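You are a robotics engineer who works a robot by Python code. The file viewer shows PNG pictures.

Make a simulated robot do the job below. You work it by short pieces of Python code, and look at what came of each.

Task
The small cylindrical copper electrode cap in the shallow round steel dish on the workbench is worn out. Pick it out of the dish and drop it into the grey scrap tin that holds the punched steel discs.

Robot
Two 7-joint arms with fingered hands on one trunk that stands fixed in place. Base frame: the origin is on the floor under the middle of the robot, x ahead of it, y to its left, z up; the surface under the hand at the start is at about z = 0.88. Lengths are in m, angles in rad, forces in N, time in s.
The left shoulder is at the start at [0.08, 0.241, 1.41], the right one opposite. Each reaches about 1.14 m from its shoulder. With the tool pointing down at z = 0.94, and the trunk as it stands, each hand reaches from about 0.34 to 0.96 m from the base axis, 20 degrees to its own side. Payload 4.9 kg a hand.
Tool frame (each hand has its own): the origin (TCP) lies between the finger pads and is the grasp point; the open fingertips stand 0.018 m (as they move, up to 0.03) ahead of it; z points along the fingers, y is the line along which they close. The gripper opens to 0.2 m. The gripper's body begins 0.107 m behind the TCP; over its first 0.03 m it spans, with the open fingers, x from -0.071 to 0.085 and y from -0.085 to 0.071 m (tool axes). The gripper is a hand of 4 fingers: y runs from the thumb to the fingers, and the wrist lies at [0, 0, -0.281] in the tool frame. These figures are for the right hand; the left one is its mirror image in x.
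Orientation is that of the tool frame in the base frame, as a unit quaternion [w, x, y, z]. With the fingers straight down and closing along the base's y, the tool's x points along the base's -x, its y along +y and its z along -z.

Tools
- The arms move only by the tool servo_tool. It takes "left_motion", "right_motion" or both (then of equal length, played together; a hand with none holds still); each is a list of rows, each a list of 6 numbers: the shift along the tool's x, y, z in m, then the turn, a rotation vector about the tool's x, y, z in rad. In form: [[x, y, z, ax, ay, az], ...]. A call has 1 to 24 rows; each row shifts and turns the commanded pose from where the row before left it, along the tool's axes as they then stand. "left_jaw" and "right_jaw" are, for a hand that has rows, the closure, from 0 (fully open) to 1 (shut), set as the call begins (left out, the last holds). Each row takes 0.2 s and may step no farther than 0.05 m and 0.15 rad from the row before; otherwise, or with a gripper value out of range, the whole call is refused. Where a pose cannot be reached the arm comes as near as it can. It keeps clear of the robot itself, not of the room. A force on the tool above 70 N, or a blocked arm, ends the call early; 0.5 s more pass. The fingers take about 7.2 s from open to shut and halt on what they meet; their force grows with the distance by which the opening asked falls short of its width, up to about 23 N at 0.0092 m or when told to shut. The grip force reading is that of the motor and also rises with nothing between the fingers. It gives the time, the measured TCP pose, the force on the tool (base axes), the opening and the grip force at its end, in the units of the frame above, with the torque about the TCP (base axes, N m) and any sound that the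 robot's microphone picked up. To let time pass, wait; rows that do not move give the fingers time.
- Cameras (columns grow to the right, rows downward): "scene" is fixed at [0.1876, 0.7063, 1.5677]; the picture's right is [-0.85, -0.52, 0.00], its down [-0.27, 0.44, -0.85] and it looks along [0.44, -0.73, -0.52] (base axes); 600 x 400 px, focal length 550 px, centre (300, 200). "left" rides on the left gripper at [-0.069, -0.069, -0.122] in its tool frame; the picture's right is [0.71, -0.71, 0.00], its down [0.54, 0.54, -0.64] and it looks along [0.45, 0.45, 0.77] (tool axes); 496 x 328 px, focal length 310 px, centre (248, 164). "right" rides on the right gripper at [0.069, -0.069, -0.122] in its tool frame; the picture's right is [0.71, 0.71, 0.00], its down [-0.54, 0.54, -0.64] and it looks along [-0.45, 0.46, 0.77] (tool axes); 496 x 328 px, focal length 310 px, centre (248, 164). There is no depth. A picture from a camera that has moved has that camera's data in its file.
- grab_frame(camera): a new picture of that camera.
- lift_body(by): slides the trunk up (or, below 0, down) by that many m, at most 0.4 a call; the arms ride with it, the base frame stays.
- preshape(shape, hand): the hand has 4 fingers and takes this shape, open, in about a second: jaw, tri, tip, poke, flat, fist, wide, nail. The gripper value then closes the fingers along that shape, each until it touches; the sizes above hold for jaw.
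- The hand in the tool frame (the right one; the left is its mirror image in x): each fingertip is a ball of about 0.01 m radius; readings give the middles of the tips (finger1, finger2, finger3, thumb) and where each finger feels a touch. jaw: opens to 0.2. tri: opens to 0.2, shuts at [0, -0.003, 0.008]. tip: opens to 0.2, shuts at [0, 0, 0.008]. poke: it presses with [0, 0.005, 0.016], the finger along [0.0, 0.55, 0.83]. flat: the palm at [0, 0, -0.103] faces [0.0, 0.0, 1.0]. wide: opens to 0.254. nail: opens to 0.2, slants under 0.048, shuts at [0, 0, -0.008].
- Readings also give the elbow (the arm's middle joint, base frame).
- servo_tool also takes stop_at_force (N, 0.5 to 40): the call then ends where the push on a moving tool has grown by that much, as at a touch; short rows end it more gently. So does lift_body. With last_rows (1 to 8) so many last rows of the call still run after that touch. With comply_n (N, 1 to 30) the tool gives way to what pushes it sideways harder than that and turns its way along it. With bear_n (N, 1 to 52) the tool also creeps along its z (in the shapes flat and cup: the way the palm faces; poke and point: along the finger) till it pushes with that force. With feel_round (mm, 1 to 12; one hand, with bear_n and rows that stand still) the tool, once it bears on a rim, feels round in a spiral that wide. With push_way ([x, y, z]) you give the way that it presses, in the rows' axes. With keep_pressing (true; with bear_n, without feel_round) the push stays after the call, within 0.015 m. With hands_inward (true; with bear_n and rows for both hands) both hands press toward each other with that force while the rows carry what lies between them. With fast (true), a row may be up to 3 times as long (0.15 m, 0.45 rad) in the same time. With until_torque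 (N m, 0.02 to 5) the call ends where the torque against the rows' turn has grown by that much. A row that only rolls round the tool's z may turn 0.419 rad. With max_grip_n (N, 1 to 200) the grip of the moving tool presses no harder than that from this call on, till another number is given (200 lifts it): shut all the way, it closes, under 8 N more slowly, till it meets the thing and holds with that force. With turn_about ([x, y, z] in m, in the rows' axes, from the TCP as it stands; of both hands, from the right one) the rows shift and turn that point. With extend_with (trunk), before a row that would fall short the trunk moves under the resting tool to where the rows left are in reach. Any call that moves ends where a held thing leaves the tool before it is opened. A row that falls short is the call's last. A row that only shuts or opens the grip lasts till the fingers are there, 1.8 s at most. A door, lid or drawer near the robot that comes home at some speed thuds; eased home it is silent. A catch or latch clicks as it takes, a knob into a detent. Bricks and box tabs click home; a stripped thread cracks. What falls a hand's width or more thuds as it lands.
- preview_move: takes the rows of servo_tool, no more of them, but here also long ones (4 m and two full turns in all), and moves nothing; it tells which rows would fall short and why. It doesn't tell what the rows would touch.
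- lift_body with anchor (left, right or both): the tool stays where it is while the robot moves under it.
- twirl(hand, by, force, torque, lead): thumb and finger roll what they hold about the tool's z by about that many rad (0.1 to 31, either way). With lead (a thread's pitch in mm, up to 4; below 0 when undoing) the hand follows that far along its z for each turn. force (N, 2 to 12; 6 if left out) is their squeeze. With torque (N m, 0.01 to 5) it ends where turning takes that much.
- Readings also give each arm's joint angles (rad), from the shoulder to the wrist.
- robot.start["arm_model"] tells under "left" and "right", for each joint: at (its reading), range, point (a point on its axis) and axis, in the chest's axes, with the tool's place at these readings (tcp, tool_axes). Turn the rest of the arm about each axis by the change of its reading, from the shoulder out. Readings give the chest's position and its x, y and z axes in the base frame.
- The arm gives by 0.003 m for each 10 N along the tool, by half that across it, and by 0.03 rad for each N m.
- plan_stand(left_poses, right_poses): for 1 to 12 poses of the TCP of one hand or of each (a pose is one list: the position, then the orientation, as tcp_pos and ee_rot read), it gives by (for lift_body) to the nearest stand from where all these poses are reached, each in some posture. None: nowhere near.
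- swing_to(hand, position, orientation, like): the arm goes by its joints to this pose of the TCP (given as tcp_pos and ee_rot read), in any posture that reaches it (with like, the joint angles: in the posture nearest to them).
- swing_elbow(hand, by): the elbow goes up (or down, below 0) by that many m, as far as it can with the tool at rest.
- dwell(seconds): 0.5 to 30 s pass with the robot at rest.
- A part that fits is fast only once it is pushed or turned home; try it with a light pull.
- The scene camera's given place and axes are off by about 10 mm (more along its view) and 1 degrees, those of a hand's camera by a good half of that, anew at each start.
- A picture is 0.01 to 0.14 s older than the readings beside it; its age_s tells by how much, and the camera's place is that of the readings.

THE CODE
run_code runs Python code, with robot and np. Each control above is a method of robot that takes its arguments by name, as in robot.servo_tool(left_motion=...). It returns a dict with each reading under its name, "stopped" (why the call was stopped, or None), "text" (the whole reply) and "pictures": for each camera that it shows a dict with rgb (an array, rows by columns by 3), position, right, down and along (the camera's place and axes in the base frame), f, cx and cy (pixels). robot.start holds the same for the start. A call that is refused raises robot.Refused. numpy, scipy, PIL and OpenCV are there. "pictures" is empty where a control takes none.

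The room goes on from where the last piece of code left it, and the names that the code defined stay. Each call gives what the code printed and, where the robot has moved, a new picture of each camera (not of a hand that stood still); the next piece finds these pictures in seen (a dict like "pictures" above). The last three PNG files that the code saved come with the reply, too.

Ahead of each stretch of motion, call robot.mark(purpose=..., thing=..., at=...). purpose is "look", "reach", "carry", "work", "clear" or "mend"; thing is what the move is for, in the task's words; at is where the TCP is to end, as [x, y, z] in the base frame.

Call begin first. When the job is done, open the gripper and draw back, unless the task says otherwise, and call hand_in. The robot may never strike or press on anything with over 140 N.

Request:
begin()

```text
The code runs in /workdir/runs/start0.
time: 0.0
left_tcp_pos: [0.693, 0.3761, 1.2217]
left_ee_rot: [-0.001, 0.0, 1.0, -0.001]
left_contact_force: [-0.5, 1.0, 0.6]
left_wrist_torque: [0.02, -0.03, -0.02]
left_width: 0.2
left_finger_force: 0.0
left_shape: jaw
left_fingertips: [[-0.1106, -0.0001, 0.0078], [0.0004, 0.1101, 0.0081], [0.1092, -0.0003, 0.0082], [0.0002, -0.1102, 0.0079]]
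left_joint angles: [-0.513, 1.363, 1.141, 1.714, -1.403, -2.016, 0.456]
left_elbow: [0.4836, 0.0564, 1.3334]
right_tcp_pos: [0.7832, -0.2169, 1.2222]
right_ee_rot: [0.0, 0.0, 1.0, -0.001]
right_contact_force: [0.0, 0.1, -0.3]
right_wrist_torque: [-0.03, -0.02, -0.02]
right_width: 0.1997
right_finger_force: 0.0
right_shape: jaw
right_fingertips: [[0.1088, 0.0009, 0.0087], [-0.0001, 0.1092, 0.008], [-0.1089, -0.0006, 0.0082], [-0.0002, -0.1095, 0.0076]]
right_joint angles: [0.562, 1.368, -1.073, 1.435, 1.271, -2.018, -0.82]
right_elbow: [0.4732, -0.4472, 1.3396]
trunk travel left (down, up): [-0.427, 0.413]
chest position: [0.0086, -0.0013, 1.4098]
chest axes: [[1.0, 0.0004, -0.0057], [-0.0004, 1.0, 0.0008], [0.0057, -0.0008, 1.0]]
at 0 s; pictures: scene, right, left
```

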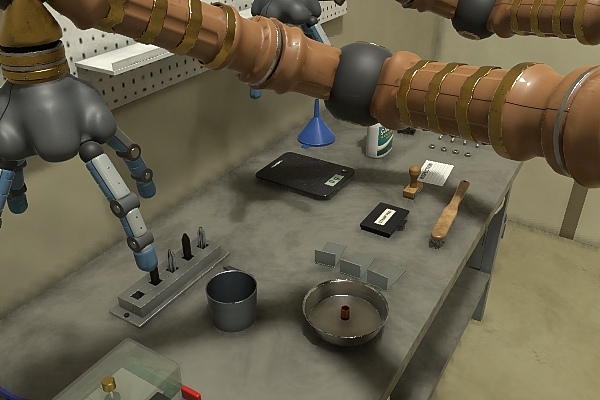

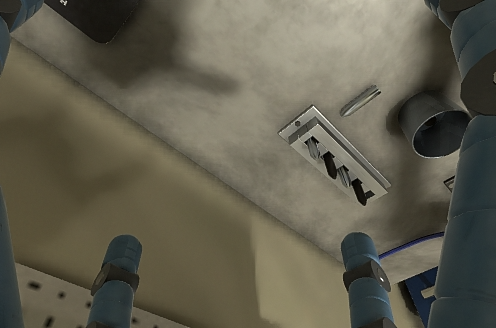

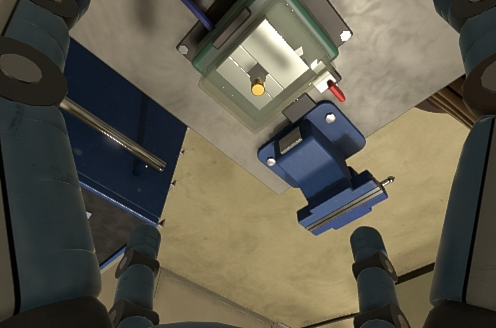

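```python
from PIL import Image
import cv2
P=robot.start['pictures']
for k,v in P.items():
    print(k,{a:(b if a!='rgb' else b.shape) for a,b in v.items()})
def up(pic,box=None,s=4,name='a.png'):
    im=Image.fromarray(np.array(pic['rgb']).astype(np.uint8))
    if box: im=im.crop(box)
    im=im.resize((im.width*s,im.height*s),Image.BICUBIC); im.save(name)
def ray(pic,u,v):
    d=np.array(pic['along'])+np.array(pic['right'])*(u-pic['cx'])/pic['f']+np.array(pic['down'])*(v-pic['cy'])/pic['f']
    return np.array(pic['position']),d/np.linalg.norm(d)
def onz(pic,u,v,z):
    p,d=ray(pic,u,v); return p+d*(z-p[2])/d[2]
def proj(pic,X):
    d=np.array(X)-np.array(pic['position'])
    z=d@np.array(pic['along'])
    return np.array([pic['cx']+pic['f']*(d@np.array(pic['right']))/z,pic['cy']+pic['f']*(d@np.array(pic['down']))/z])
up(P['scene'],(190,230,410,360),5,'a.png')
up(P['scene'],None,2,'b.png')
up(P['right'],(260,40,496,240),4,'c.png')
print(onz(P['scene'],345,318,0.882),onz(P['scene'],232,317,0.88))
print({k:v for k,v in robot.start.items() if k not in('pictures','text')})
```

```text
scene {'position': array([0.1876, 0.7063, 1.5677]), 'right': array([-0.8534, -0.5212,  0.    ]), 'down': array([-0.2716,  0.4447, -0.8535]), 'along': array([ 0.4449, -0.7284, -0.5211]), 'f': 549.5, 'cx': 300.0, 'cy': 200.0, 'age_s': 0.038, 'rgb': (400, 600, 3)}
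right {'position': array([ 0.7152, -0.2861,  1.3449]), 'right': array([-0.7076,  0.7066,  0.0025]), 'down': array([0.5413, 0.5398, 0.6447]), 'along': array([ 0.4541,  0.4576, -0.7645]), 'f': 310.5, 'cx': 248.0, 'cy': 164.0, 'age_s': 0.035, 'rgb': (328, 496, 3)}
left {'position': array([0.7617, 0.3056, 1.3442]), 'right': array([-0.7074, -0.7068,  0.0009]), 'down': array([-0.5401,  0.5414,  0.6444]), 'along': array([-0.456 ,  0.4553, -0.7647]), 'f': 310.5, 'cx': 248.0, 'cy': 164.0, 'age_s': 0.021, 'rgb': (328, 496, 3)}
[0.49589022 0.04863025 0.882     ] [0.66967339 0.14933583 0.88      ]
{'stopped': None, 'time': 0.0, 'left_tcp_pos': [0.693, 0.3761, 1.2217], 'left_ee_rot': [-0.001, 0.0, 1.0, -0.001], 'left_contact_force': [-0.5, 1.0, 0.6], 'left_wrist_torque': [0.02, -0.03, -0.02], 'left_width': 0.2, 'left_finger_force': 0.0, 'left_shape': 'jaw', 'left_fingertips': [[-0.1106, -0.0001, 0.0078], [0.0004, 0.1101, 0.0081], [0.1092, -0.0003, 0.0082], [0.0002, -0.1102, 0.0079]], 'left_joint angles': [-0.513, 1.363, 1.141, 1.714, -1.403, -2.016, 0.456], 'left_elbow': [0.4836, 0.0564, 1.3334], 'right_tcp_pos': [0.7832, -0.2169, 1.2222], 'right_ee_rot': [0.0, 0.0, 1.0, -0.001], 'right_contact_force': [0.0, 0.1, -0.3], 'right_wrist_torque': [-0.03, -0.02, -0.02], 'right_width': 0.1997, 'right_finger_force': 0.0, 'right_shape': 'jaw', 'right_fingertips': [[0.1088, 0.0009, 0.0087], [-0.0001, 0.1092, 0.008], [-0.1089, -0.0006, 0.0082], [-0.0002, -0.1095, 0.0076]], 'right_joint angles': [0.562, 1.368, -1.073, 1.435, 1.271, -2.018, -0.82], 'right_elbow': [0.4732, -0.4472, 1.3396], 'trunk travel left (down, up)': [-0.427, 0.413], 'chest position': [0.0086, -0.0013, 1.4098], 'chest axes': [[1.0, 0.0004, -0.0057], [-0.0004, 1.0, 0.0008], [0.0057, -0.0008, 1.0]], 'arm_model': {'left': {'at':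 [-0.51382, 1.3631, 1.14214, 1.71339, -1.4029, -2.01551, 0.45623], 'range': [[-1.8675, 1.8675], [-1.15192, 2.16421], [-2.56563, 2.56563], [0.03491, 2.56563], [-2.86234, 2.86234], [-2.00713, 2.00713], [-3.00197, 3.00197]], 'point': [[0.0713, 0.2422, 0.1107], [0.0719, 0.2421, 0.0004], [0.1864, 0.1776, -0.0266], [0.475, 0.058, -0.0725], [0.5649, 0.1499, -0.0211], [0.6752, 0.3775, 0.1006], [0.6759, 0.3775, 0.0306]], 'axis': [[-0.0057, 0.0008, 1.0], [-0.4915, -0.8709, -0.0021], [-0.8533, 0.4811, 0.2009], [-0.0461, -0.4535, 0.8901], [-0.3928, -0.811, -0.4335], [0.8979, -0.4402, 0.0099], [-0.0106, 0.001, 0.9999]], 'slides': [False, False, False, False, False, False, False], 'tcp': [0.6782, 0.3772, -0.1801], 'tool_axes': [[-0.9999, -0.0004, -0.0106], [-0.0004, 1.0, -0.001], [0.0106, -0.001, -0.9999]]}, 'right': {'at': [0.562, 1.36781, -1.0739, 1.43449, 1.27043, -2.01778, -0.8203], 'range': [[-1.8675, 1.8675], [-1.15192, 2.16421], [-2.56563, 2.56563], [0.03491, 2.56563], [-2.86234, 2.86234], [-2.00713, 2.00713], [-3.00197, 3.00197]], 'point': [[0.0713, -0.2397, 0.1111], [0.0719, -0.2398, 0.0008], [0.1833, -0.3098, -0.0256], [0.4657, -0.4446, -0.0676], [0.5832, -0.3885, -0.0204], [0.767, -0.2157, 0.1027], [0.7677, -0.2158, 0.0327]], 'axis': [[0.0057, -0.0008, -1.0], [-0.5329, -0.8462, -0.0023], [0.83, -0.5222, -0.1963], [-0.1091, -0.497, 0.8609], [0.6547, 0.6157, 0.4384], [0.6822, -0.7311, 0.008], [0.0106, -0.0011, -0.9999]], 'slides': [False, False, False, False, False, False, False], 'tcp': [0.7699, -0.216, -0.178], 'tool_axes': [[-0.9999, -0.0003, -0.0106], [-0.0003, 1.0, -0.0011], [0.0106, -0.0011, -0.9999]]}}}
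at 0 s; pictures: a.png, b.png, c.png
```

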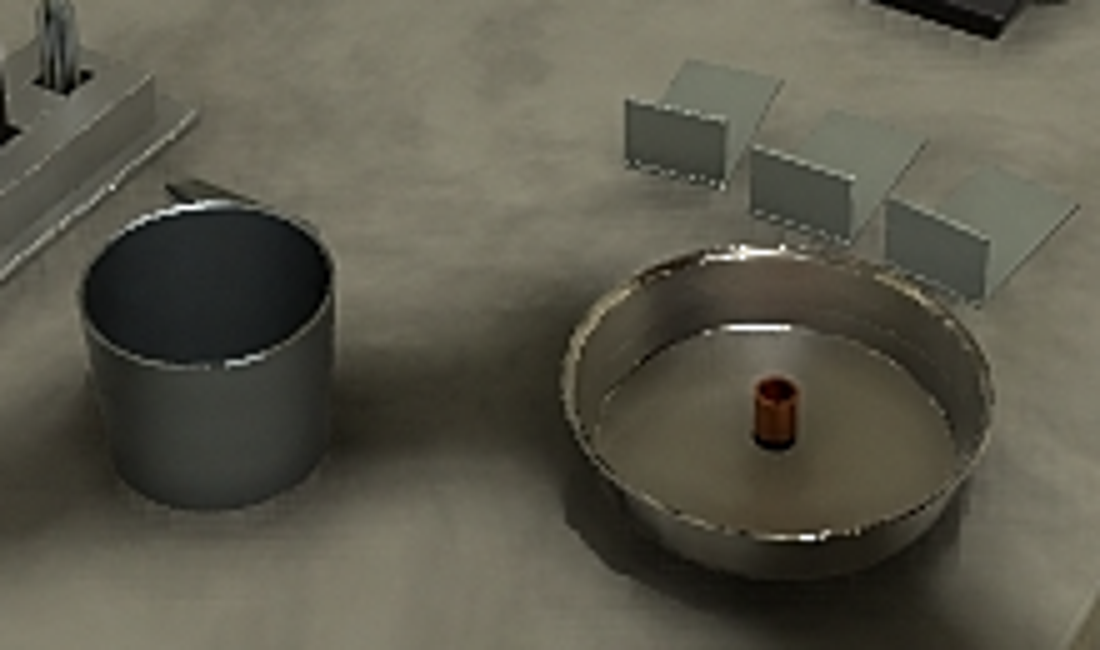

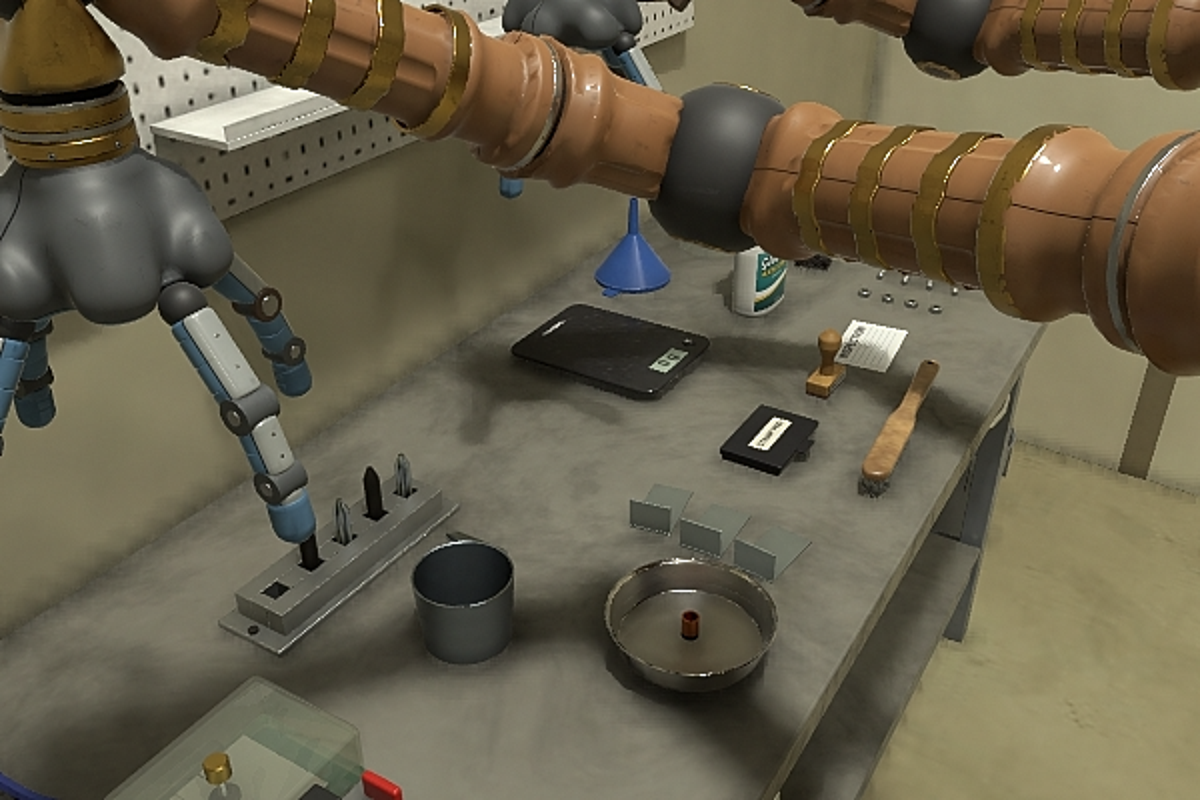

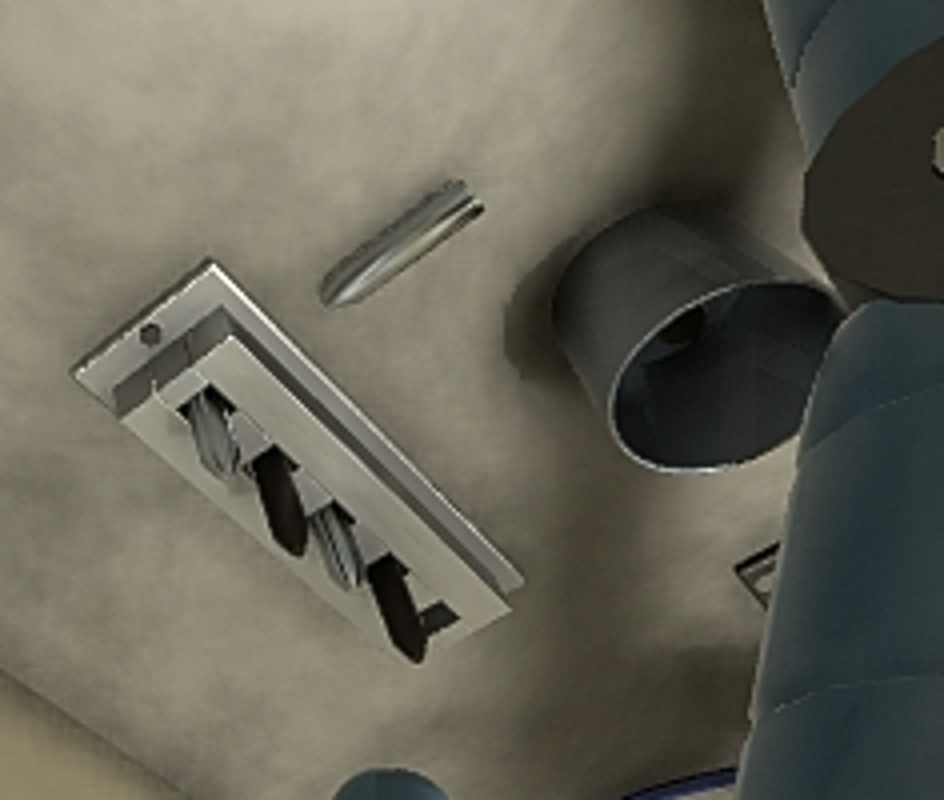

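```python
from scipy.optimize import least_squares
from scipy.spatial.transform import Rotation as Rot
S=P['scene'];Rr=P['right']
def A(u,v): return (190+(u+.5)/5-.5,230+(v+.5)/5-.5)
def C(u,v): return (260+(u+.5)/4-.5,40+(v+.5)/4-.5)
def fitc(pic,pts,z):
    X=np.array([onz(pic,*p,z)[:2] for p in pts])
    r=least_squares(lambda c:np.linalg.norm(X-c[:2],axis=1)-c[2],[*X.mean(0),.05])
    return r.x.round(4),np.abs(r.fun).max().round(4)
tinS=[A(*p) for p in [(80,298),(110,240),(200,203),(290,217),(334,275),(300,335),(215,367),(120,350)]]
tinR=[C(*p) for p in [(612,410),(640,345),(700,297),(770,283),(830,297),(700,470),(640,460),(780,443)]]
for z in (.93,.94,.95,.96,.97,.98): print(z,fitc(S,tinS,z),fitc(Rr,tinR,z))
tbS=[A(*p) for p in [(112,465),(150,498),(215,510),(280,493),(325,450)]]
tbR=[C(*p) for p in [(553,310),(570,255),(610,218),(670,200),(560,350)]]
for z in (.87,.88,.89): print('base',z,fitc(S,tbS,z),fitc(Rr,tbR,z))
dS=[A(*p) for p in [(565,385),(610,300),(750,248),(900,280),(993,400),(940,495),(810,538),(660,510),(590,450)]]
for z in (.90,.91,.92,.93): print('dish',z,fitc(S,dS,z))
dB=[A(*p) for p in [(600,405),(660,350),(760,326),(870,350),(950,430)]]
print(fitc(S,dB,.883))
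print(onz(S,*A(775,438),.883))
for z in (.895,.9,.905,.91): print(onz(S,*A(776,388),z),np.linalg.norm(onz(S,*A(755,388),z)-onz(S,*A(797,388),z)))
up(S,(330,298,360,328),25,'a.png')
```

```text
0.93 (array([0.6837, 0.1281, 0.0447]), np.float64(0.0003)) (array([0.6957, 0.1416, 0.0462]), np.float64(0.0018))
0.94 (array([0.6759, 0.1371, 0.044 ]), np.float64(0.0003)) (array([0.6962, 0.1313, 0.0451]), np.float64(0.0017))
0.95 (array([0.6681, 0.1462, 0.0433]), np.float64(0.0003)) (array([0.6966, 0.121 , 0.044 ]), np.float64(0.0017))
0.96 (array([0.6604, 0.1553, 0.0426]), np.float64(0.0003)) (array([0.6971, 0.1107, 0.0429]), np.float64(0.0016))
0.97 (array([0.6526, 0.1643, 0.0419]), np.float64(0.0003)) (array([0.6976, 0.1004, 0.0418]), np.float64(0.0016))
0.98 (array([0.6448, 0.1734, 0.0412]), np.float64(0.0003)) (array([0.698 , 0.0901, 0.0406]), np.float64(0.0015))
base 0.87 (array([0.6771, 0.1364, 0.0407]), np.float64(0.0002)) (array([0.6962, 0.1292, 0.043 ]), np.float64(0.002))
base 0.88 (array([0.6701, 0.1446, 0.0401]), np.float64(0.0002)) (array([0.6966, 0.1204, 0.0421]), np.float64(0.002))
base 0.89 (array([0.6631, 0.1528, 0.0395]), np.float64(0.0002)) (array([0.697 , 0.1117, 0.0412]), np.float64(0.0019))
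dish 0.9 (array([0.5009, 0.0398, 0.0749]), np.float64(0.0008))
dish 0.91 (array([0.4962, 0.0498, 0.0737]), np.float64(0.0008))
dish 0.92 (array([0.4915, 0.0598, 0.0726]), np.float64(0.0008))
dish 0.93 (array([0.4868, 0.0698, 0.0715]), np.float64(0.0008))
(array([0.4952, 0.053 , 0.0643]), np.float64(0.0004))
[0.49697461 0.04816784 0.883     ]
[0.50295016 0.03699329 0.895     ] 0.014954791807797765
[0.50060624 0.04196807 0.9       ] 0.014843636821862065
[0.49826233 0.04694285 0.905     ] 0.014732481835926192
[0.49591841 0.05191762 0.91      ] 0.014621326849990436
at 0 s; pictures: a.png
```

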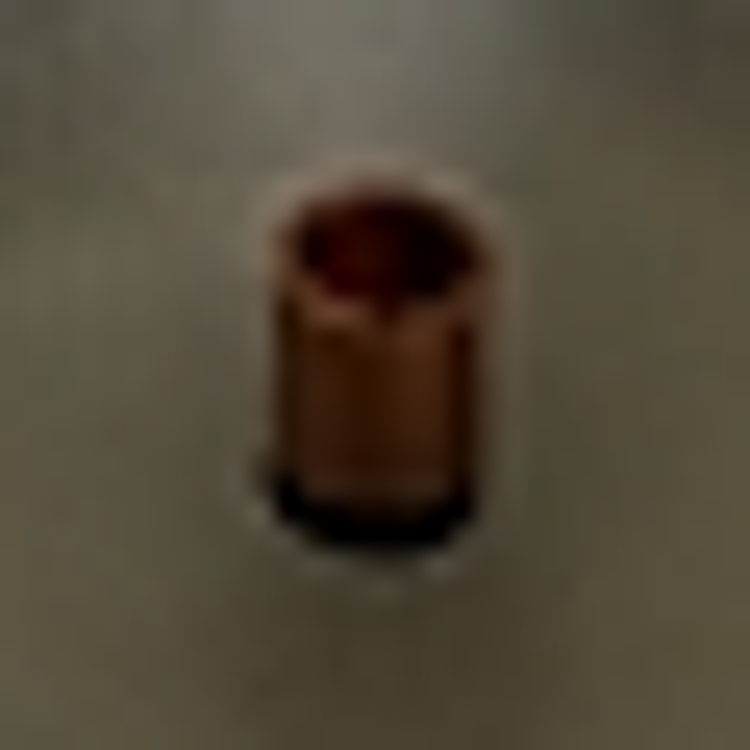

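```python
def Rq(q): return Rot.from_quat([q[1],q[2],q[3],q[0]])
DOWN=Rq([0,0,1,0])
def rows_path(p0,R0,pts,Rs=None):
    rows=[];p=np.array(p0,float);R=R0
    for i,q in enumerate(pts):
        Rn=Rs[i] if Rs is not None else R
        rows.append([*R.inv().apply(np.array(q)-p),*(R.inv()*Rn).as_rotvec()])
        p=np.array(q,float);R=Rn
    return [[float(x) for x in r] for r in rows]
def ease(n): 
    t=np.arange(1,n+1)/n; return 0.5-0.5*np.cos(np.pi*t)
def line(p0,R0,p1,R1,n):
    s=ease(n);p0=np.array(p0);p1=np.array(p1);rv=(R0.inv()*R1).as_rotvec()
    return rows_path(p0,R0,[p0+(p1-p0)*a for a in s],[R0*Rot.from_rotvec(rv*a) for a in s])
st=robot.start
p0=np.array(st['left_tcp_pos']);R0=Rq(st['left_ee_rot'])
for yaw in (0,-45,-90):
    R1=Rot.from_euler('z',yaw,degrees=True)*DOWN
    rows=rows_path(p0,R0,[[0.503,0.042,0.99],[0.503,0.042,0.895],[0.503,0.042,0.99],[0.68,0.135,0.99]],[R1]*4)
    print(yaw,robot.preview_move(left_motion=rows)['text'])
```

```text
0 every row is in reach
left fingertips at the last pose, as now bent (base frame): [[0.788, 0.136, 0.983], [0.678, 0.245, 0.982], [0.568, 0.135, 0.982], [0.678, 0.025, 0.982]]
-45 every row is in reach
left fingertips at the last pose, as now bent (base frame): [[0.756, 0.058, 0.982], [0.756, 0.213, 0.983], [0.601, 0.213, 0.982], [0.601, 0.058, 0.982]]
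-90 every row is in reach
left fingertips at the last pose, as now bent (base frame): [[0.678, 0.025, 0.982], [0.788, 0.136, 0.983], [0.678, 0.245, 0.983], [0.568, 0.135, 0.982]]
at 0 s; pictures: scene
```

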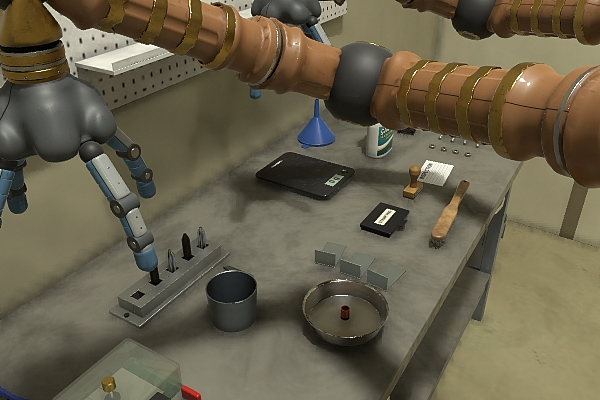

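```python
tgt=np.array([0.503,0.042,0.985])
robot.mark(purpose="reach",thing="copper electrode cap",at=[0.503,0.042,0.9])
r=robot.servo_tool(left_motion=line(p0,R0,tgt,DOWN,24),left_jaw=0.77)
print(r['text'])
```

```text
time: 5.8
left_tcp_pos: [0.5022, 0.0426, 0.985]
left_ee_rot: [-0.001, 0.0, 1.0, 0.0]
left_contact_force: [-0.5, 0.4, -0.2]
left_wrist_torque: [0.01, 0.02, 0.0]
left_width: 0.0457
left_finger_force: 0.1
left_shape: jaw
left_fingertips: [[-0.033, -0.0008, 0.0088], [-0.0006, 0.0335, 0.0078], [0.0321, -0.0004, 0.0083], [0.0004, -0.0332, 0.008]]
left_joint angles: [-1.506, 1.26, 1.737, 2.15, -1.22, -1.606, 0.908]
left_elbow: [0.1497, -0.1785, 1.265]
right_tcp_pos: [0.7832, -0.2173, 1.2222]
right_ee_rot: [0.0, 0.0, 1.0, 0.0]
right_contact_force: [-0.1, -0.6, -0.5]
right_wrist_torque: [-0.03, -0.01, 0.01]
right_width: 0.1997
right_finger_force: 0.0
right_shape: jaw
right_fingertips: [[0.1088, 0.0009, 0.0087], [-0.0001, 0.1092, 0.008], [-0.1089, -0.0006, 0.0082], [-0.0002, -0.1095, 0.0076]]
right_joint angles: [0.557, 1.368, -1.075, 1.426, 1.269, -2.016, -0.824]
right_elbow: [0.474, -0.4424, 1.3377]
left joints allow a turn about the tool's z of: [4.014, -0.175]
trunk travel left (down, up): [-0.427, 0.413]
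chest position: [0.0057, -0.0028, 1.4106]
chest axes: [[1.0, 0.0, -0.0043], [0.0, 1.0, 0.0022], [0.0043, -0.0022, 1.0]]
at 6 s; pictures: scene, left
```

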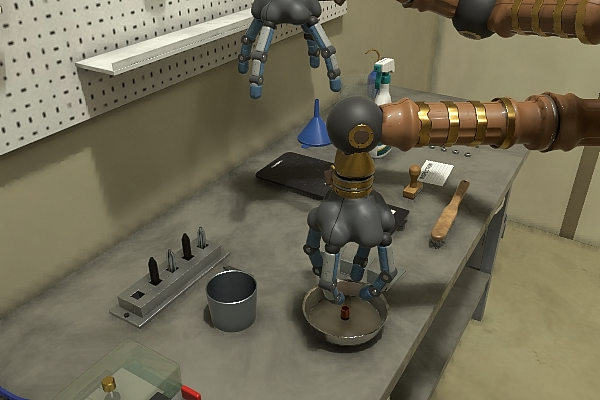

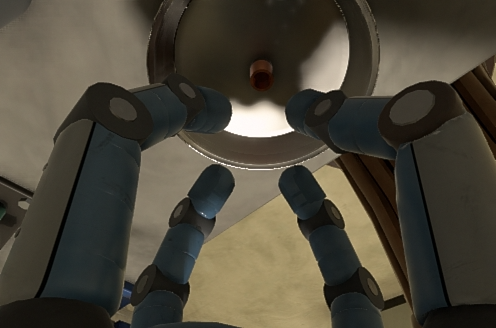

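```python
L1=seen['left'];S1=seen['scene'];r1=r
print({a:b for a,b in L1.items() if a!='rgb'})
def tips(r): return np.array(r['left_tcp_pos'])+Rq(r['left_ee_rot']).apply(r['left_fingertips'])
def upm(pic,box,s,name,balls=(),g=1.0):
    im=Image.fromarray(np.array(pic['rgb']).astype(np.uint8)).crop(box)
    im=np.array(im.resize((im.width*s,im.height*s),Image.BICUBIC))
    im=(255*(im/255.)**g).astype(np.uint8)
    for X,rad in balls:
        u,v=proj(pic,X);d=(np.array(X)-pic['position'])@pic['along']
        c=(int((u-box[0]+.5)*s),int((v-box[1]+.5)*s))
        cv2.circle(im,c,int(rad*pic['f']/d*s),(0,255,0),1);cv2.circle(im,c,2,(0,255,0),-1)
    Image.fromarray(im).save(name)
upm(L1,(170,40,350,220),6,'a.png',[(t,.01) for t in tips(r)],.7)
upm(S1,(295,260,395,350),10,'b.png',[(t,.01) for t in tips(r)],.7)
upm(L1,(236,50,286,100),18,'c.png',[],.6)
```

```text
{'position': array([ 0.571 , -0.0277,  1.108 ]), 'right': array([-7.074e-01, -7.068e-01,  2.000e-04]), 'down': array([-0.541 ,  0.5416,  0.6435]), 'along': array([-0.455 ,  0.455 , -0.7654]), 'f': 310.5, 'cx': 248.0, 'cy': 164.0, 'age_s': 0.05}
at 6 s; pictures: a.png, b.png, c.png
```

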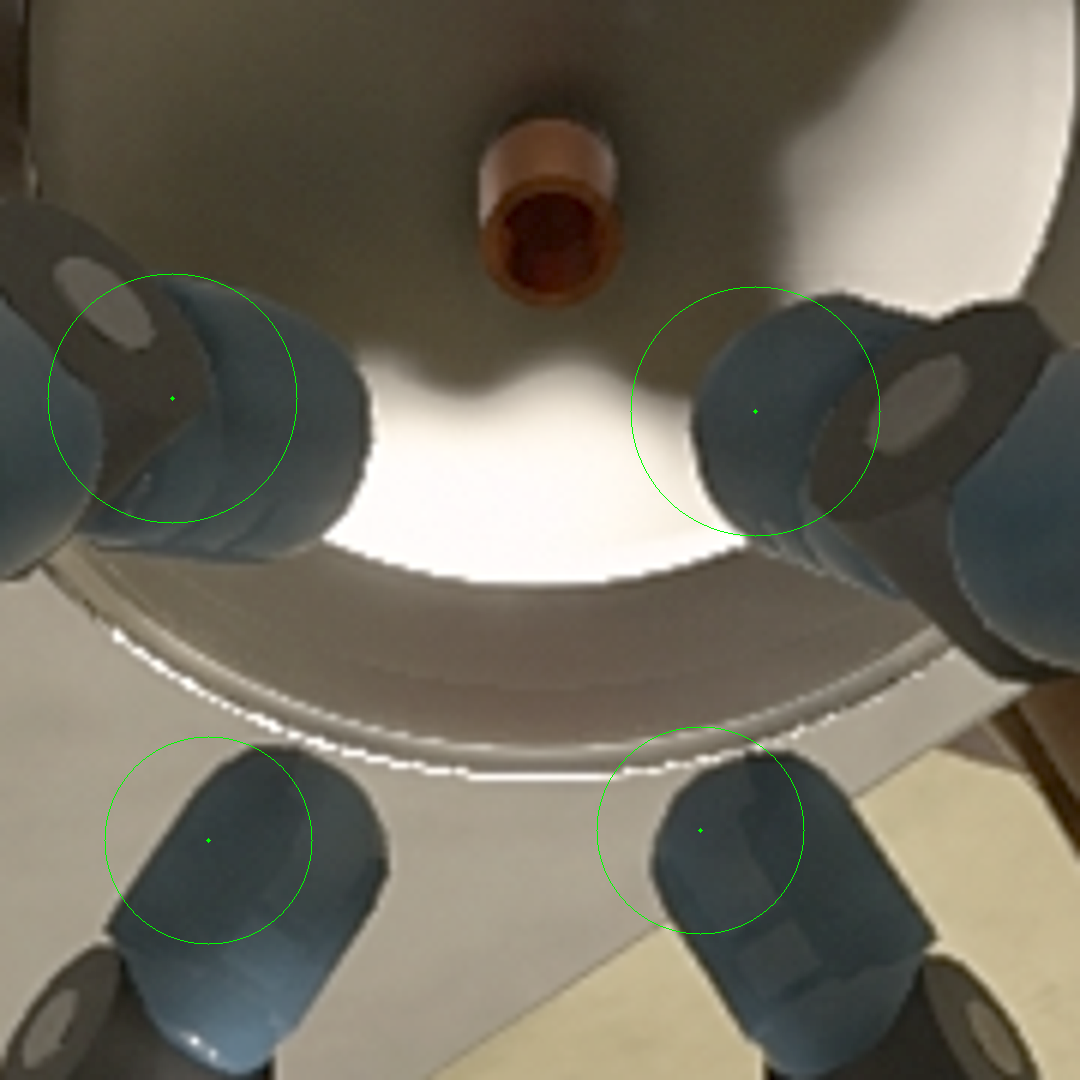

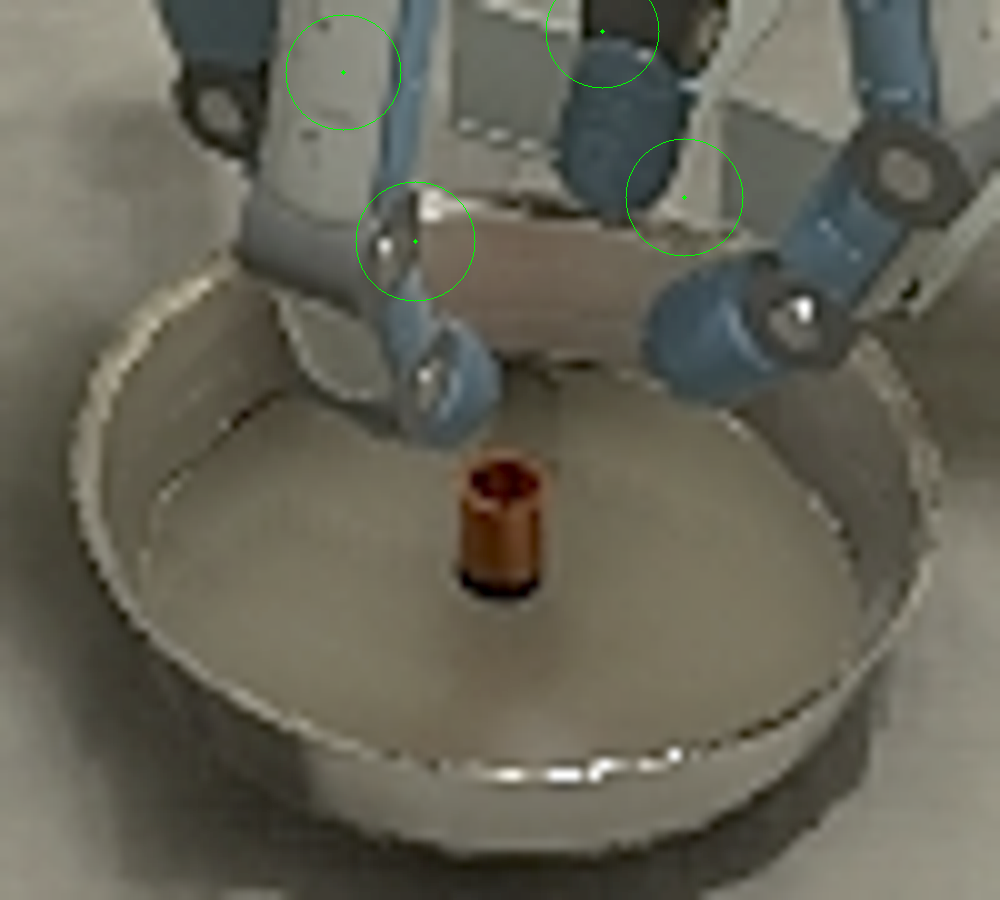

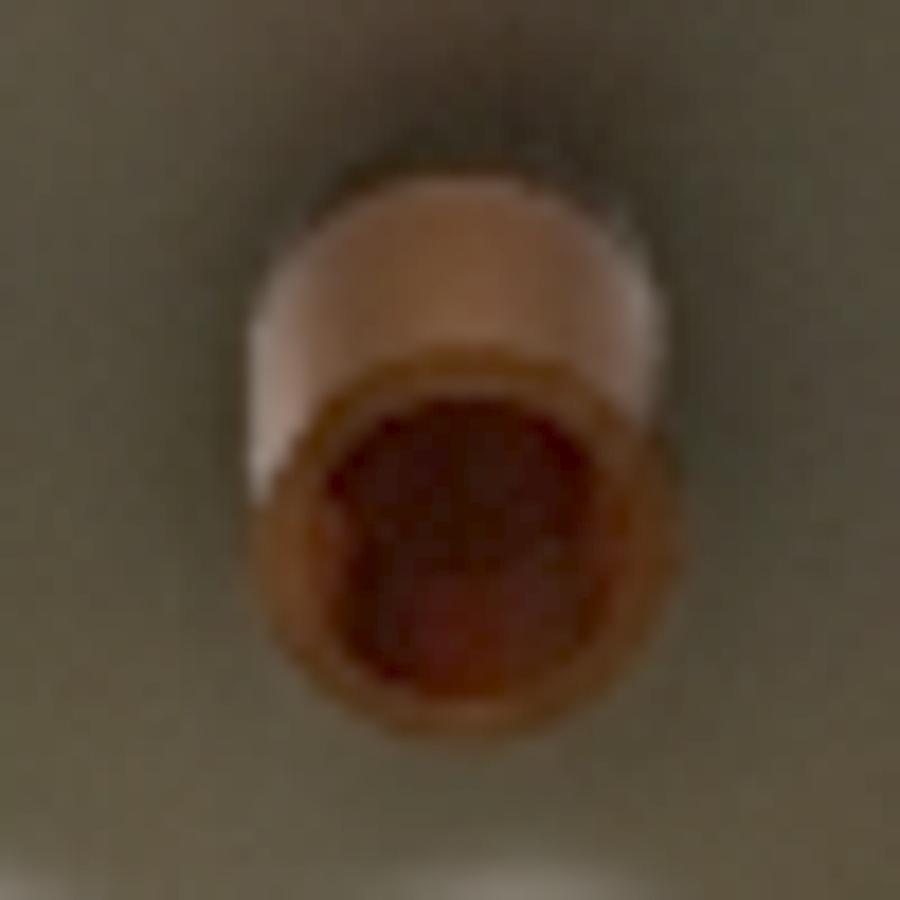

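```python
L0=P['left']
upm(L0,(110,205,180,275),12,'a.png',[(t,.01) for t in tips(st)],.7)
upm(L0,(330,205,400,275),12,'b.png',[(t,.01) for t in tips(st)],.7)
upm(S,(110,160,180,290),8,'c.png',[(t,.01) for t in tips(st)],.7)
```

```text
at 6 s; pictures: a.png, b.png, c.png
```

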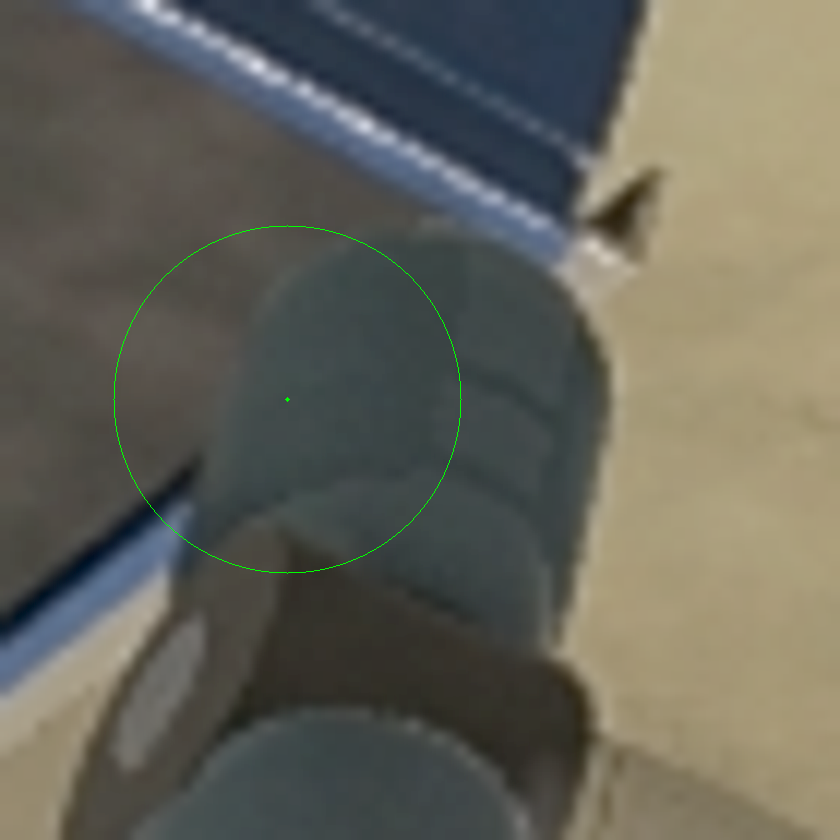

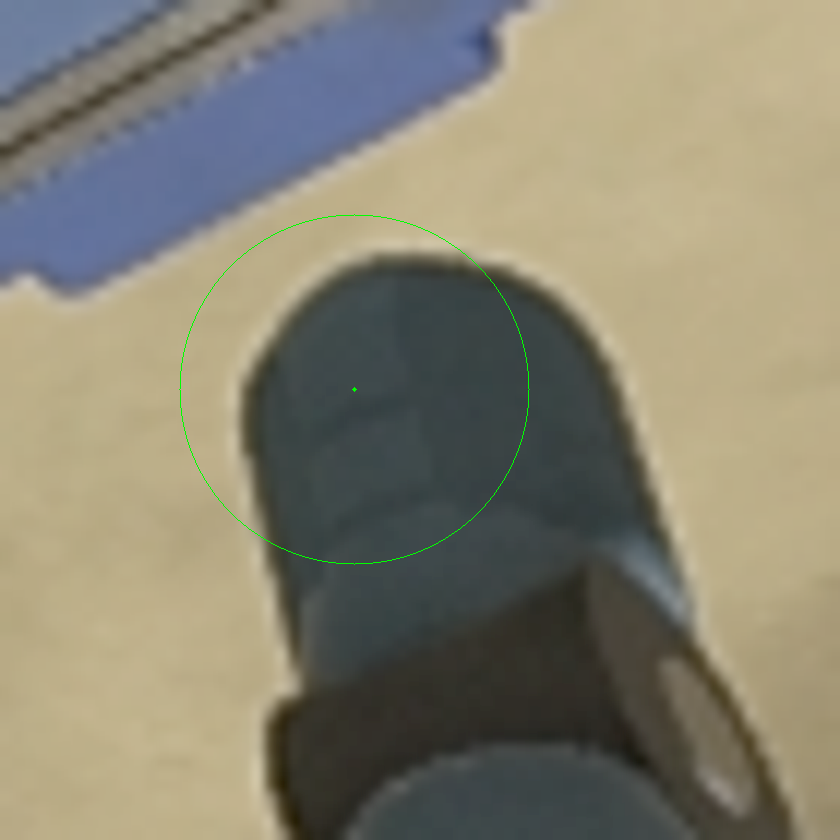

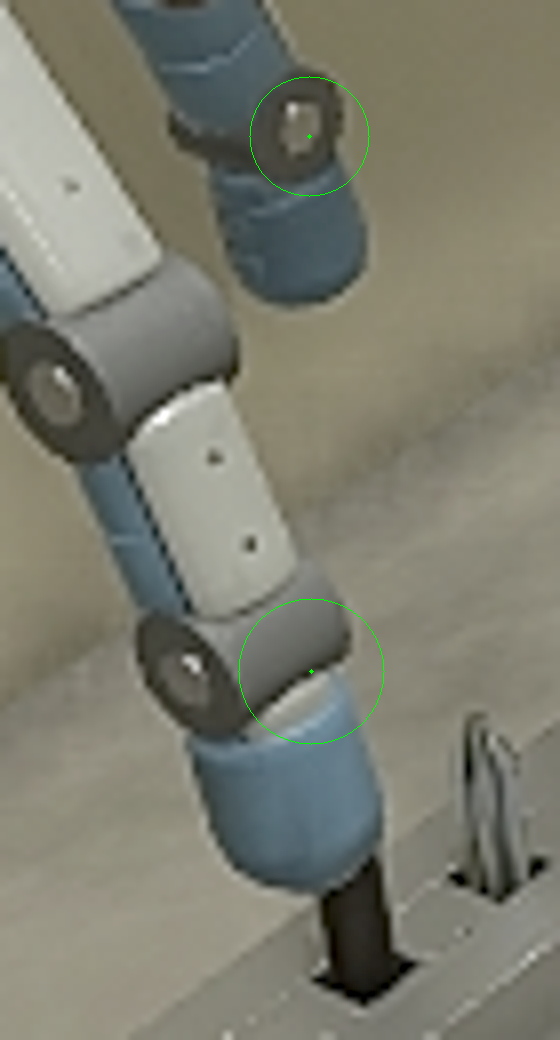

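```python
def px(box,s,u,v): return np.array([box[0]+(u+.5)/s-.5,box[1]+(v+.5)/s-.5])
def corr(pic,c):
    M=np.array([pic['right'],pic['down'],pic['along']]).T
    M2=M@Rot.from_rotvec(c[3:6]).as_matrix()
    q=dict(pic);q['position']=np.array(pic['position'])+M@c[:3];q['right'],q['down'],q['along']=M2.T
    return q
T0=tips(st);T1=tips(r1)
obsL=[(L0,T0[1],px((110,205),12,425,405)),(L0,T0[2],px((330,205),12,432,428)),
 (L1,T1[0],px((170,40),6,243,425)),(L1,T1[3],px((170,40),6,820,425)),(L1,T1[1],px((170,40),6,280,850)),(L1,T1[2],px((170,40),6,760,858))]
obsS=[(S,T0[3],px((110,160),8,298,240)),(S,T0[2],px((110,160),8,298,812)),
 (S,T1[3],px((295,260),10,617,160)),(S,T1[2],px((295,260),10,702,342)),(S,T1[1],px((295,260),10,440,385))]
capobs=[('L',L1,px((236,50),18,467,547)),('S',S,px((330,298),25,385,250))]
def res(x):
    cl,cs,cap=x[:6],x[6:12],x[12:15]
    o=[]
    for pic,X,uv in obsL: o+=list((proj(corr(pic,cl),X)-uv)/1.2)
    for pic,X,uv in obsS: o+=list((proj(corr(pic,cs),X)-uv)/0.7)
    for k,pic,uv in capobs: o+=list((proj(corr(pic,cl if k=='L' else cs),cap)-uv)/0.5)
    o+=list(cl[:3]/.005)+list(cl[3:]/.01)+list(cs[:3]/[.01,.01,.02])+list(cs[3:]/.017)
    return o
f=least_squares(res,[0]*12+[.5,.04,.9]);x=f.x
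print(x.round(4),np.round(f.fun,1));print(np.sqrt(np.diag(np.linalg.inv(f.jac.T@f.jac)))[12:])
cl,cs,cap=x[:6],x[6:12],x[12:15]
Sc=corr(S,cs);Lc=corr(L1,cl)
print('dia',np.linalg.norm(onz(Lc,*px((236,50),18,250,547),cap[2])-onz(Lc,*px((236,50),18,685,547),cap[2])))
for z in (.875,.88,.885,.89,.895): print(z,onz(Sc,*px((330,298),25,378,490),z),fitc(Sc,dB,z),fitc(Sc,tbS,z))
for z in (.94,.95,.96): print(z,fitc(Sc,tinS,z))
dL=[px((170,40),6,*p) for p in [(115,635),(270,725),(530,778),(800,735),(940,655)]]+[(148,55),(380,55)]
for z in (.91,.92,.93): print(z,fitc(Sc,dS,z),fitc(Lc,dL,z))
```

```text
[-4.000e-03 -7.000e-04 -3.100e-03  4.700e-03 -1.070e-02 -5.100e-03
 -6.000e-03 -1.300e-02  1.650e-02  8.100e-03  4.400e-03 -3.800e-03
  5.093e-01  3.080e-02  9.189e-01] [-0.8  0.2  1.1 -0.7  1.  -0.4  0.1  1.7 -0.9  0.5 -0.3 -1.6 -0.1  0.3
  0.  -0.3  0.3  0.7  0.3 -0.5 -1.3 -0.2 -0.2 -0.   0.5 -0.1 -0.8 -0.1
 -0.6  0.5 -1.1 -0.5 -0.6 -1.3  0.8  0.5  0.3 -0.2]
[0.00062025 0.00061254 0.00120486]
dia 0.015766391854243802
0.875 [0.5190283  0.00956668 0.875     ] (array([0.5173, 0.0141, 0.0658]), np.float64(0.0006)) (array([0.6935, 0.1121, 0.0407]), np.float64(0.0001))
0.88 [0.51675932 0.01447238 0.88      ] (array([0.5151, 0.0189, 0.0653]), np.float64(0.0006)) (array([0.6899, 0.1163, 0.0404]), np.float64(0.0001))
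0.885 [0.51449033 0.01937808 0.885     ] (array([0.5128, 0.0238, 0.0648]), np.float64(0.0006)) (array([0.6864, 0.1205, 0.0401]), np.float64(0.0001))
0.89 [0.51222135 0.02428379 0.89      ] (array([0.5106, 0.0287, 0.0644]), np.float64(0.0006)) (array([0.6829, 0.1246, 0.0399]), np.float64(0.0001))
0.895 [0.50995237 0.02918949 0.895     ] (array([0.5083, 0.0336, 0.0639]), np.float64(0.0006)) (array([0.6794, 0.1288, 0.0396]), np.float64(0.0001))
0.94 (array([0.6966, 0.1082, 0.0448]), np.float64(0.0005))
0.95 (array([0.6888, 0.1174, 0.044 ]), np.float64(0.0005))
0.96 (array([0.681 , 0.1267, 0.0433]), np.float64(0.0005))
0.91 (array([0.5147, 0.0191, 0.0751]), np.float64(0.0011)) (array([0.5037, 0.0351, 0.0777]), np.float64(0.001))
0.92 (array([0.51  , 0.0293, 0.074 ]), np.float64(0.0011)) (array([0.5073, 0.032 , 0.0738]), np.float64(0.0009))
0.93 (array([0.5053, 0.0395, 0.0728]), np.float64(0.0011)) (array([0.5109, 0.0289, 0.0699]), np.float64(0.0009))
at 6 s; pictures: none, as the robot has not moved
```

```python
g=np.array([0.5090,0.0312,0.917])
robot.mark(purpose="reach",thing="copper electrode cap",at=g.tolist())
p=np.array(r['left_tcp_pos'])
n=14;s=ease(n)
pts=[np.r_[p[:2]+(g-p)[:2]*min(1,a*1.4),p[2]+(g-p)[2]*a] for a in s]
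r=robot.servo_tool(left_motion=rows_path(p,DOWN,pts),left_jaw=0.84,stop_at_force=4)
print(r['text'])
L2=corr(r['pictures']['left'],cl);S2=corr(r['pictures']['scene'],cs)
upm(L2,(190,90,330,230),7,'a.png',[(t,.01) for t in tips(r)]+[(cap,.008)],.7)
upm(S2,(295,260,395,350),10,'b.png',[(t,.01) for t in tips(r)],.7)
```

```text
time: 10.1
left_tcp_pos: [0.5087, 0.0307, 0.916]
left_ee_rot: [-0.001, 0.0, 1.0, 0.0]
left_contact_force: [-0.4, -0.4, 0.5]
left_wrist_torque: [0.02, 0.0, 0.03]
left_width: 0.0318
left_finger_force: 0.1
left_shape: jaw
left_fingertips: [[-0.026, 0.0007, 0.0076], [-0.0002, 0.0257, 0.0084], [0.0264, 0.0002, 0.0073], [0.0004, -0.0255, 0.0078]]
left_joint angles: [-1.517, 1.194, 1.836, 2.056, -1.114, -1.525, 0.972]
left_elbow: [0.143, -0.1671, 1.2372]
right_tcp_pos: [0.7833, -0.2173, 1.2221]
right_ee_rot: [0.0, 0.0, 1.0, 0.0]
right_contact_force: [0.2, 0.0, -0.2]
right_wrist_torque: [0.0, 0.03, 0.0]
right_width: 0.1997
right_finger_force: 0.2
right_shape: jaw
right_fingertips: [[0.1088, 0.0009, 0.0087], [-0.0001, 0.1092, 0.008], [-0.1089, -0.0006, 0.0082], [-0.0002, -0.1095, 0.0076]]
right_joint angles: [0.557, 1.368, -1.075, 1.426, 1.269, -2.016, -0.824]
right_elbow: [0.474, -0.4424, 1.3377]
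left joints allow a turn about the tool's z of: [4.363, -0.524]
trunk travel left (down, up): [-0.427, 0.413]
chest position: [0.0058, -0.0028, 1.4106]
chest axes: [[1.0, 0.0, -0.0044], [0.0, 1.0, 0.0022], [0.0044, -0.0022, 1.0]]
Traceback (most recent call last):
  File "code8", line 8, in <module>
    L2=corr(r['pictures']['left'],cl);S2=corr(r['pictures']['scene'],cs)
            ~~~~~~~~~~~~~^^^^^^^^
KeyError: 'left'
at 10 s; pictures: scene, left
```

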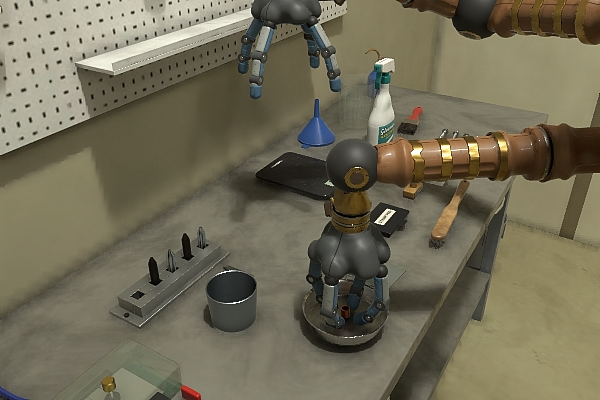

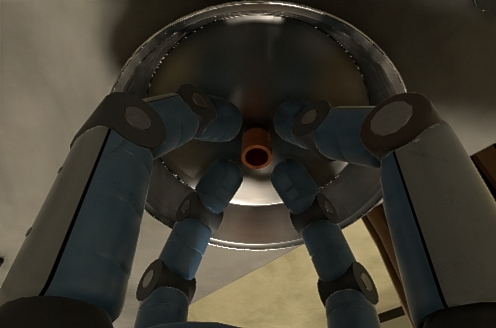

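```python
L2=corr(seen['left'],cl);S2=corr(seen['scene'],cs)
upm(L2,(190,90,330,230),7,'a.png',[(t,.01) for t in tips(r)]+[(cap,.008)],.6)
upm(S2,(295,260,395,350),10,'b.png',[(t,.01) for t in tips(r)],.7)
```

```text
at 10 s; pictures: a.png, b.png
```

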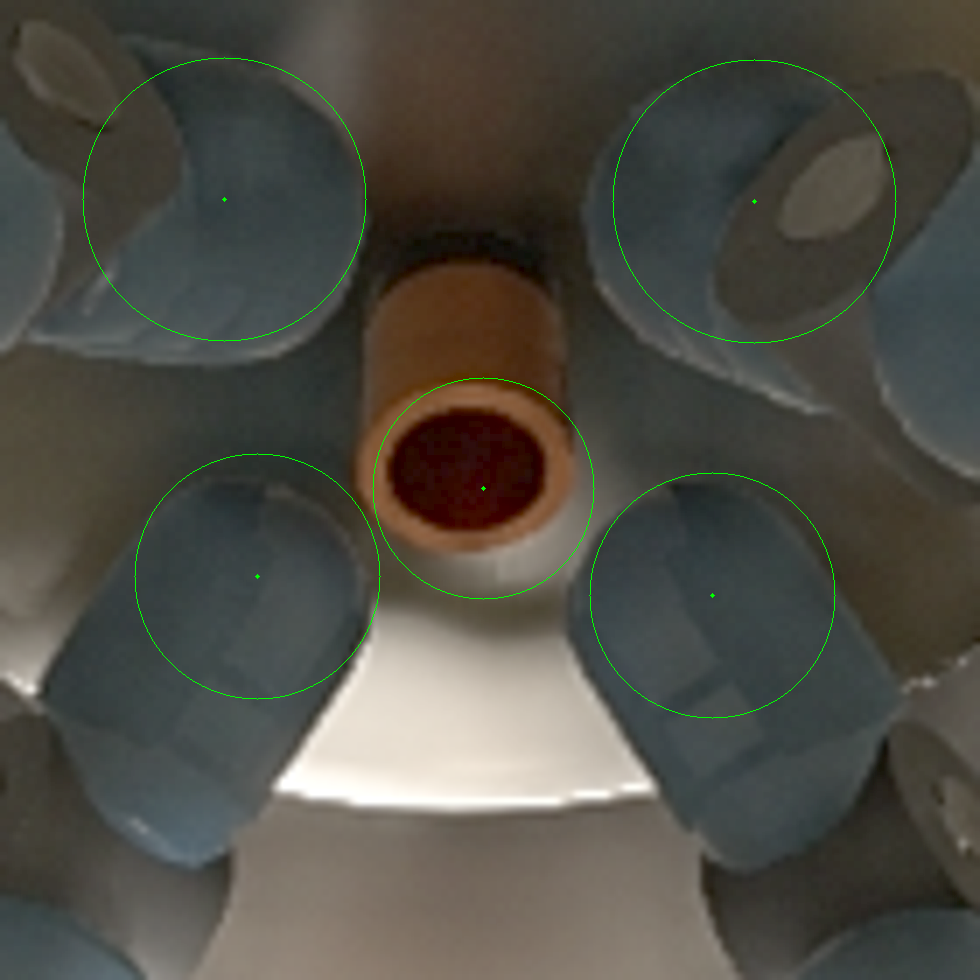

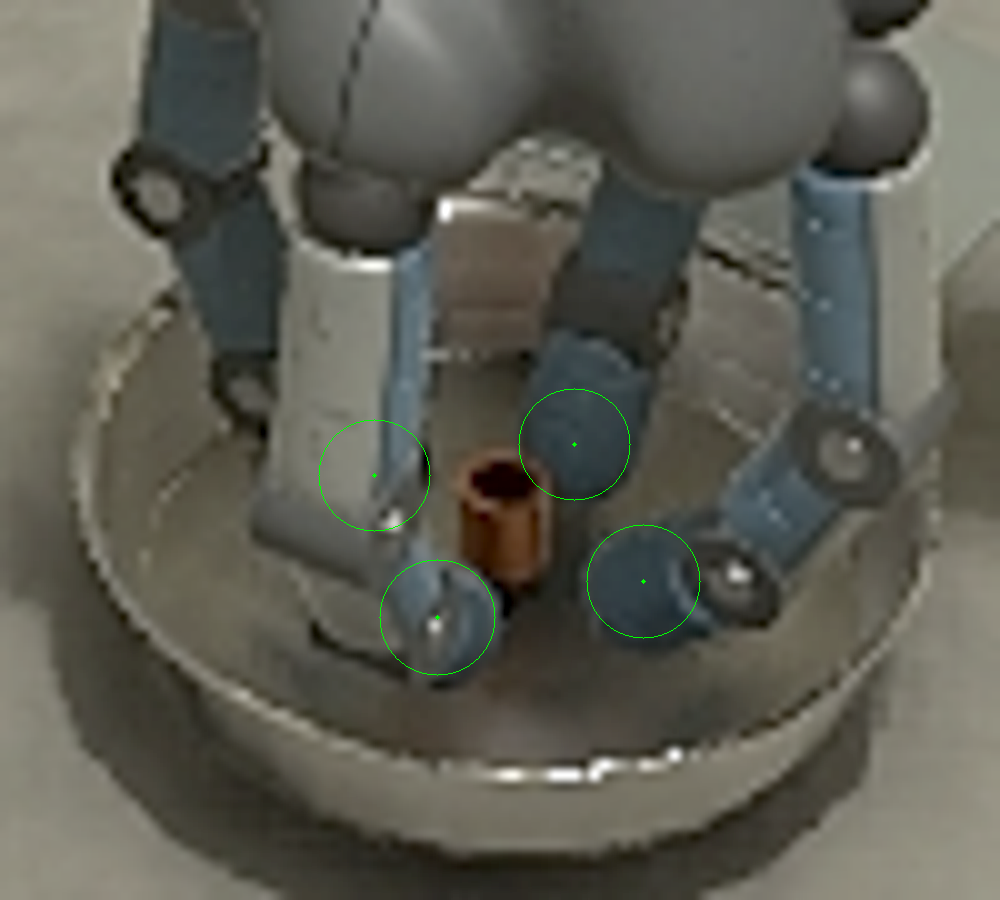

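```python
r=robot.servo_tool(left_motion=[[0]*6],left_jaw=1.0,max_grip_n=10)
print(r['text'])
```

```text
time: 11.7
left_tcp_pos: [0.5085, 0.0304, 0.9162]
left_ee_rot: [-0.001, 0.0, 1.0, 0.0]
left_contact_force: [-0.9, -0.6, 0.2]
left_mean force: [-0.01, -0.03, 0.3]
left_wrist_torque: [0.03, -0.01, 0.01]
left_width: 0.0103
left_finger_force: 7.4
left_shape: jaw
left_fingertips: [[-0.0154, 0.0004, 0.0093], [0.0012, 0.0155, 0.0078], [0.0149, 0.0004, 0.008], [0.0004, -0.0134, 0.0079]]
left_touch: [[-0.0089, 0.001, 0.0083], [0.0002, 0.0086, 0.0082], [0.0071, -0.0003, 0.0077], [-0.0013, -0.0072, 0.0081]]
left_joint angles: [-1.517, 1.194, 1.836, 2.056, -1.114, -1.525, 0.972]
left_elbow: [0.1431, -0.1662, 1.2359]
right_tcp_pos: [0.7832, -0.2173, 1.2221]
right_ee_rot: [0.0, 0.0, 1.0, 0.0]
right_contact_force: [0.4, 0.1, -0.6]
right_mean force: [-0.11, 0.11, 0.22]
right_wrist_torque: [-0.01, 0.01, 0.03]
right_width: 0.1997
right_finger_force: 0.1
right_shape: jaw
right_fingertips: [[0.1088, 0.0009, 0.0087], [-0.0001, 0.1092, 0.008], [-0.1089, -0.0006, 0.0082], [-0.0002, -0.1095, 0.0076]]
right_joint angles: [0.557, 1.368, -1.075, 1.426, 1.269, -2.016, -0.824]
right_elbow: [0.474, -0.4424, 1.3377]
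left joints allow a turn about the tool's z of: [4.363, -0.524]
trunk travel left (down, up): [-0.427, 0.413]
chest position: [0.0058, -0.0028, 1.4106]
chest axes: [[1.0, 0.0, -0.0044], [0.0, 1.0, 0.0022], [0.0044, -0.0022, 1.0]]
at 12 s; pictures: scene, left
```

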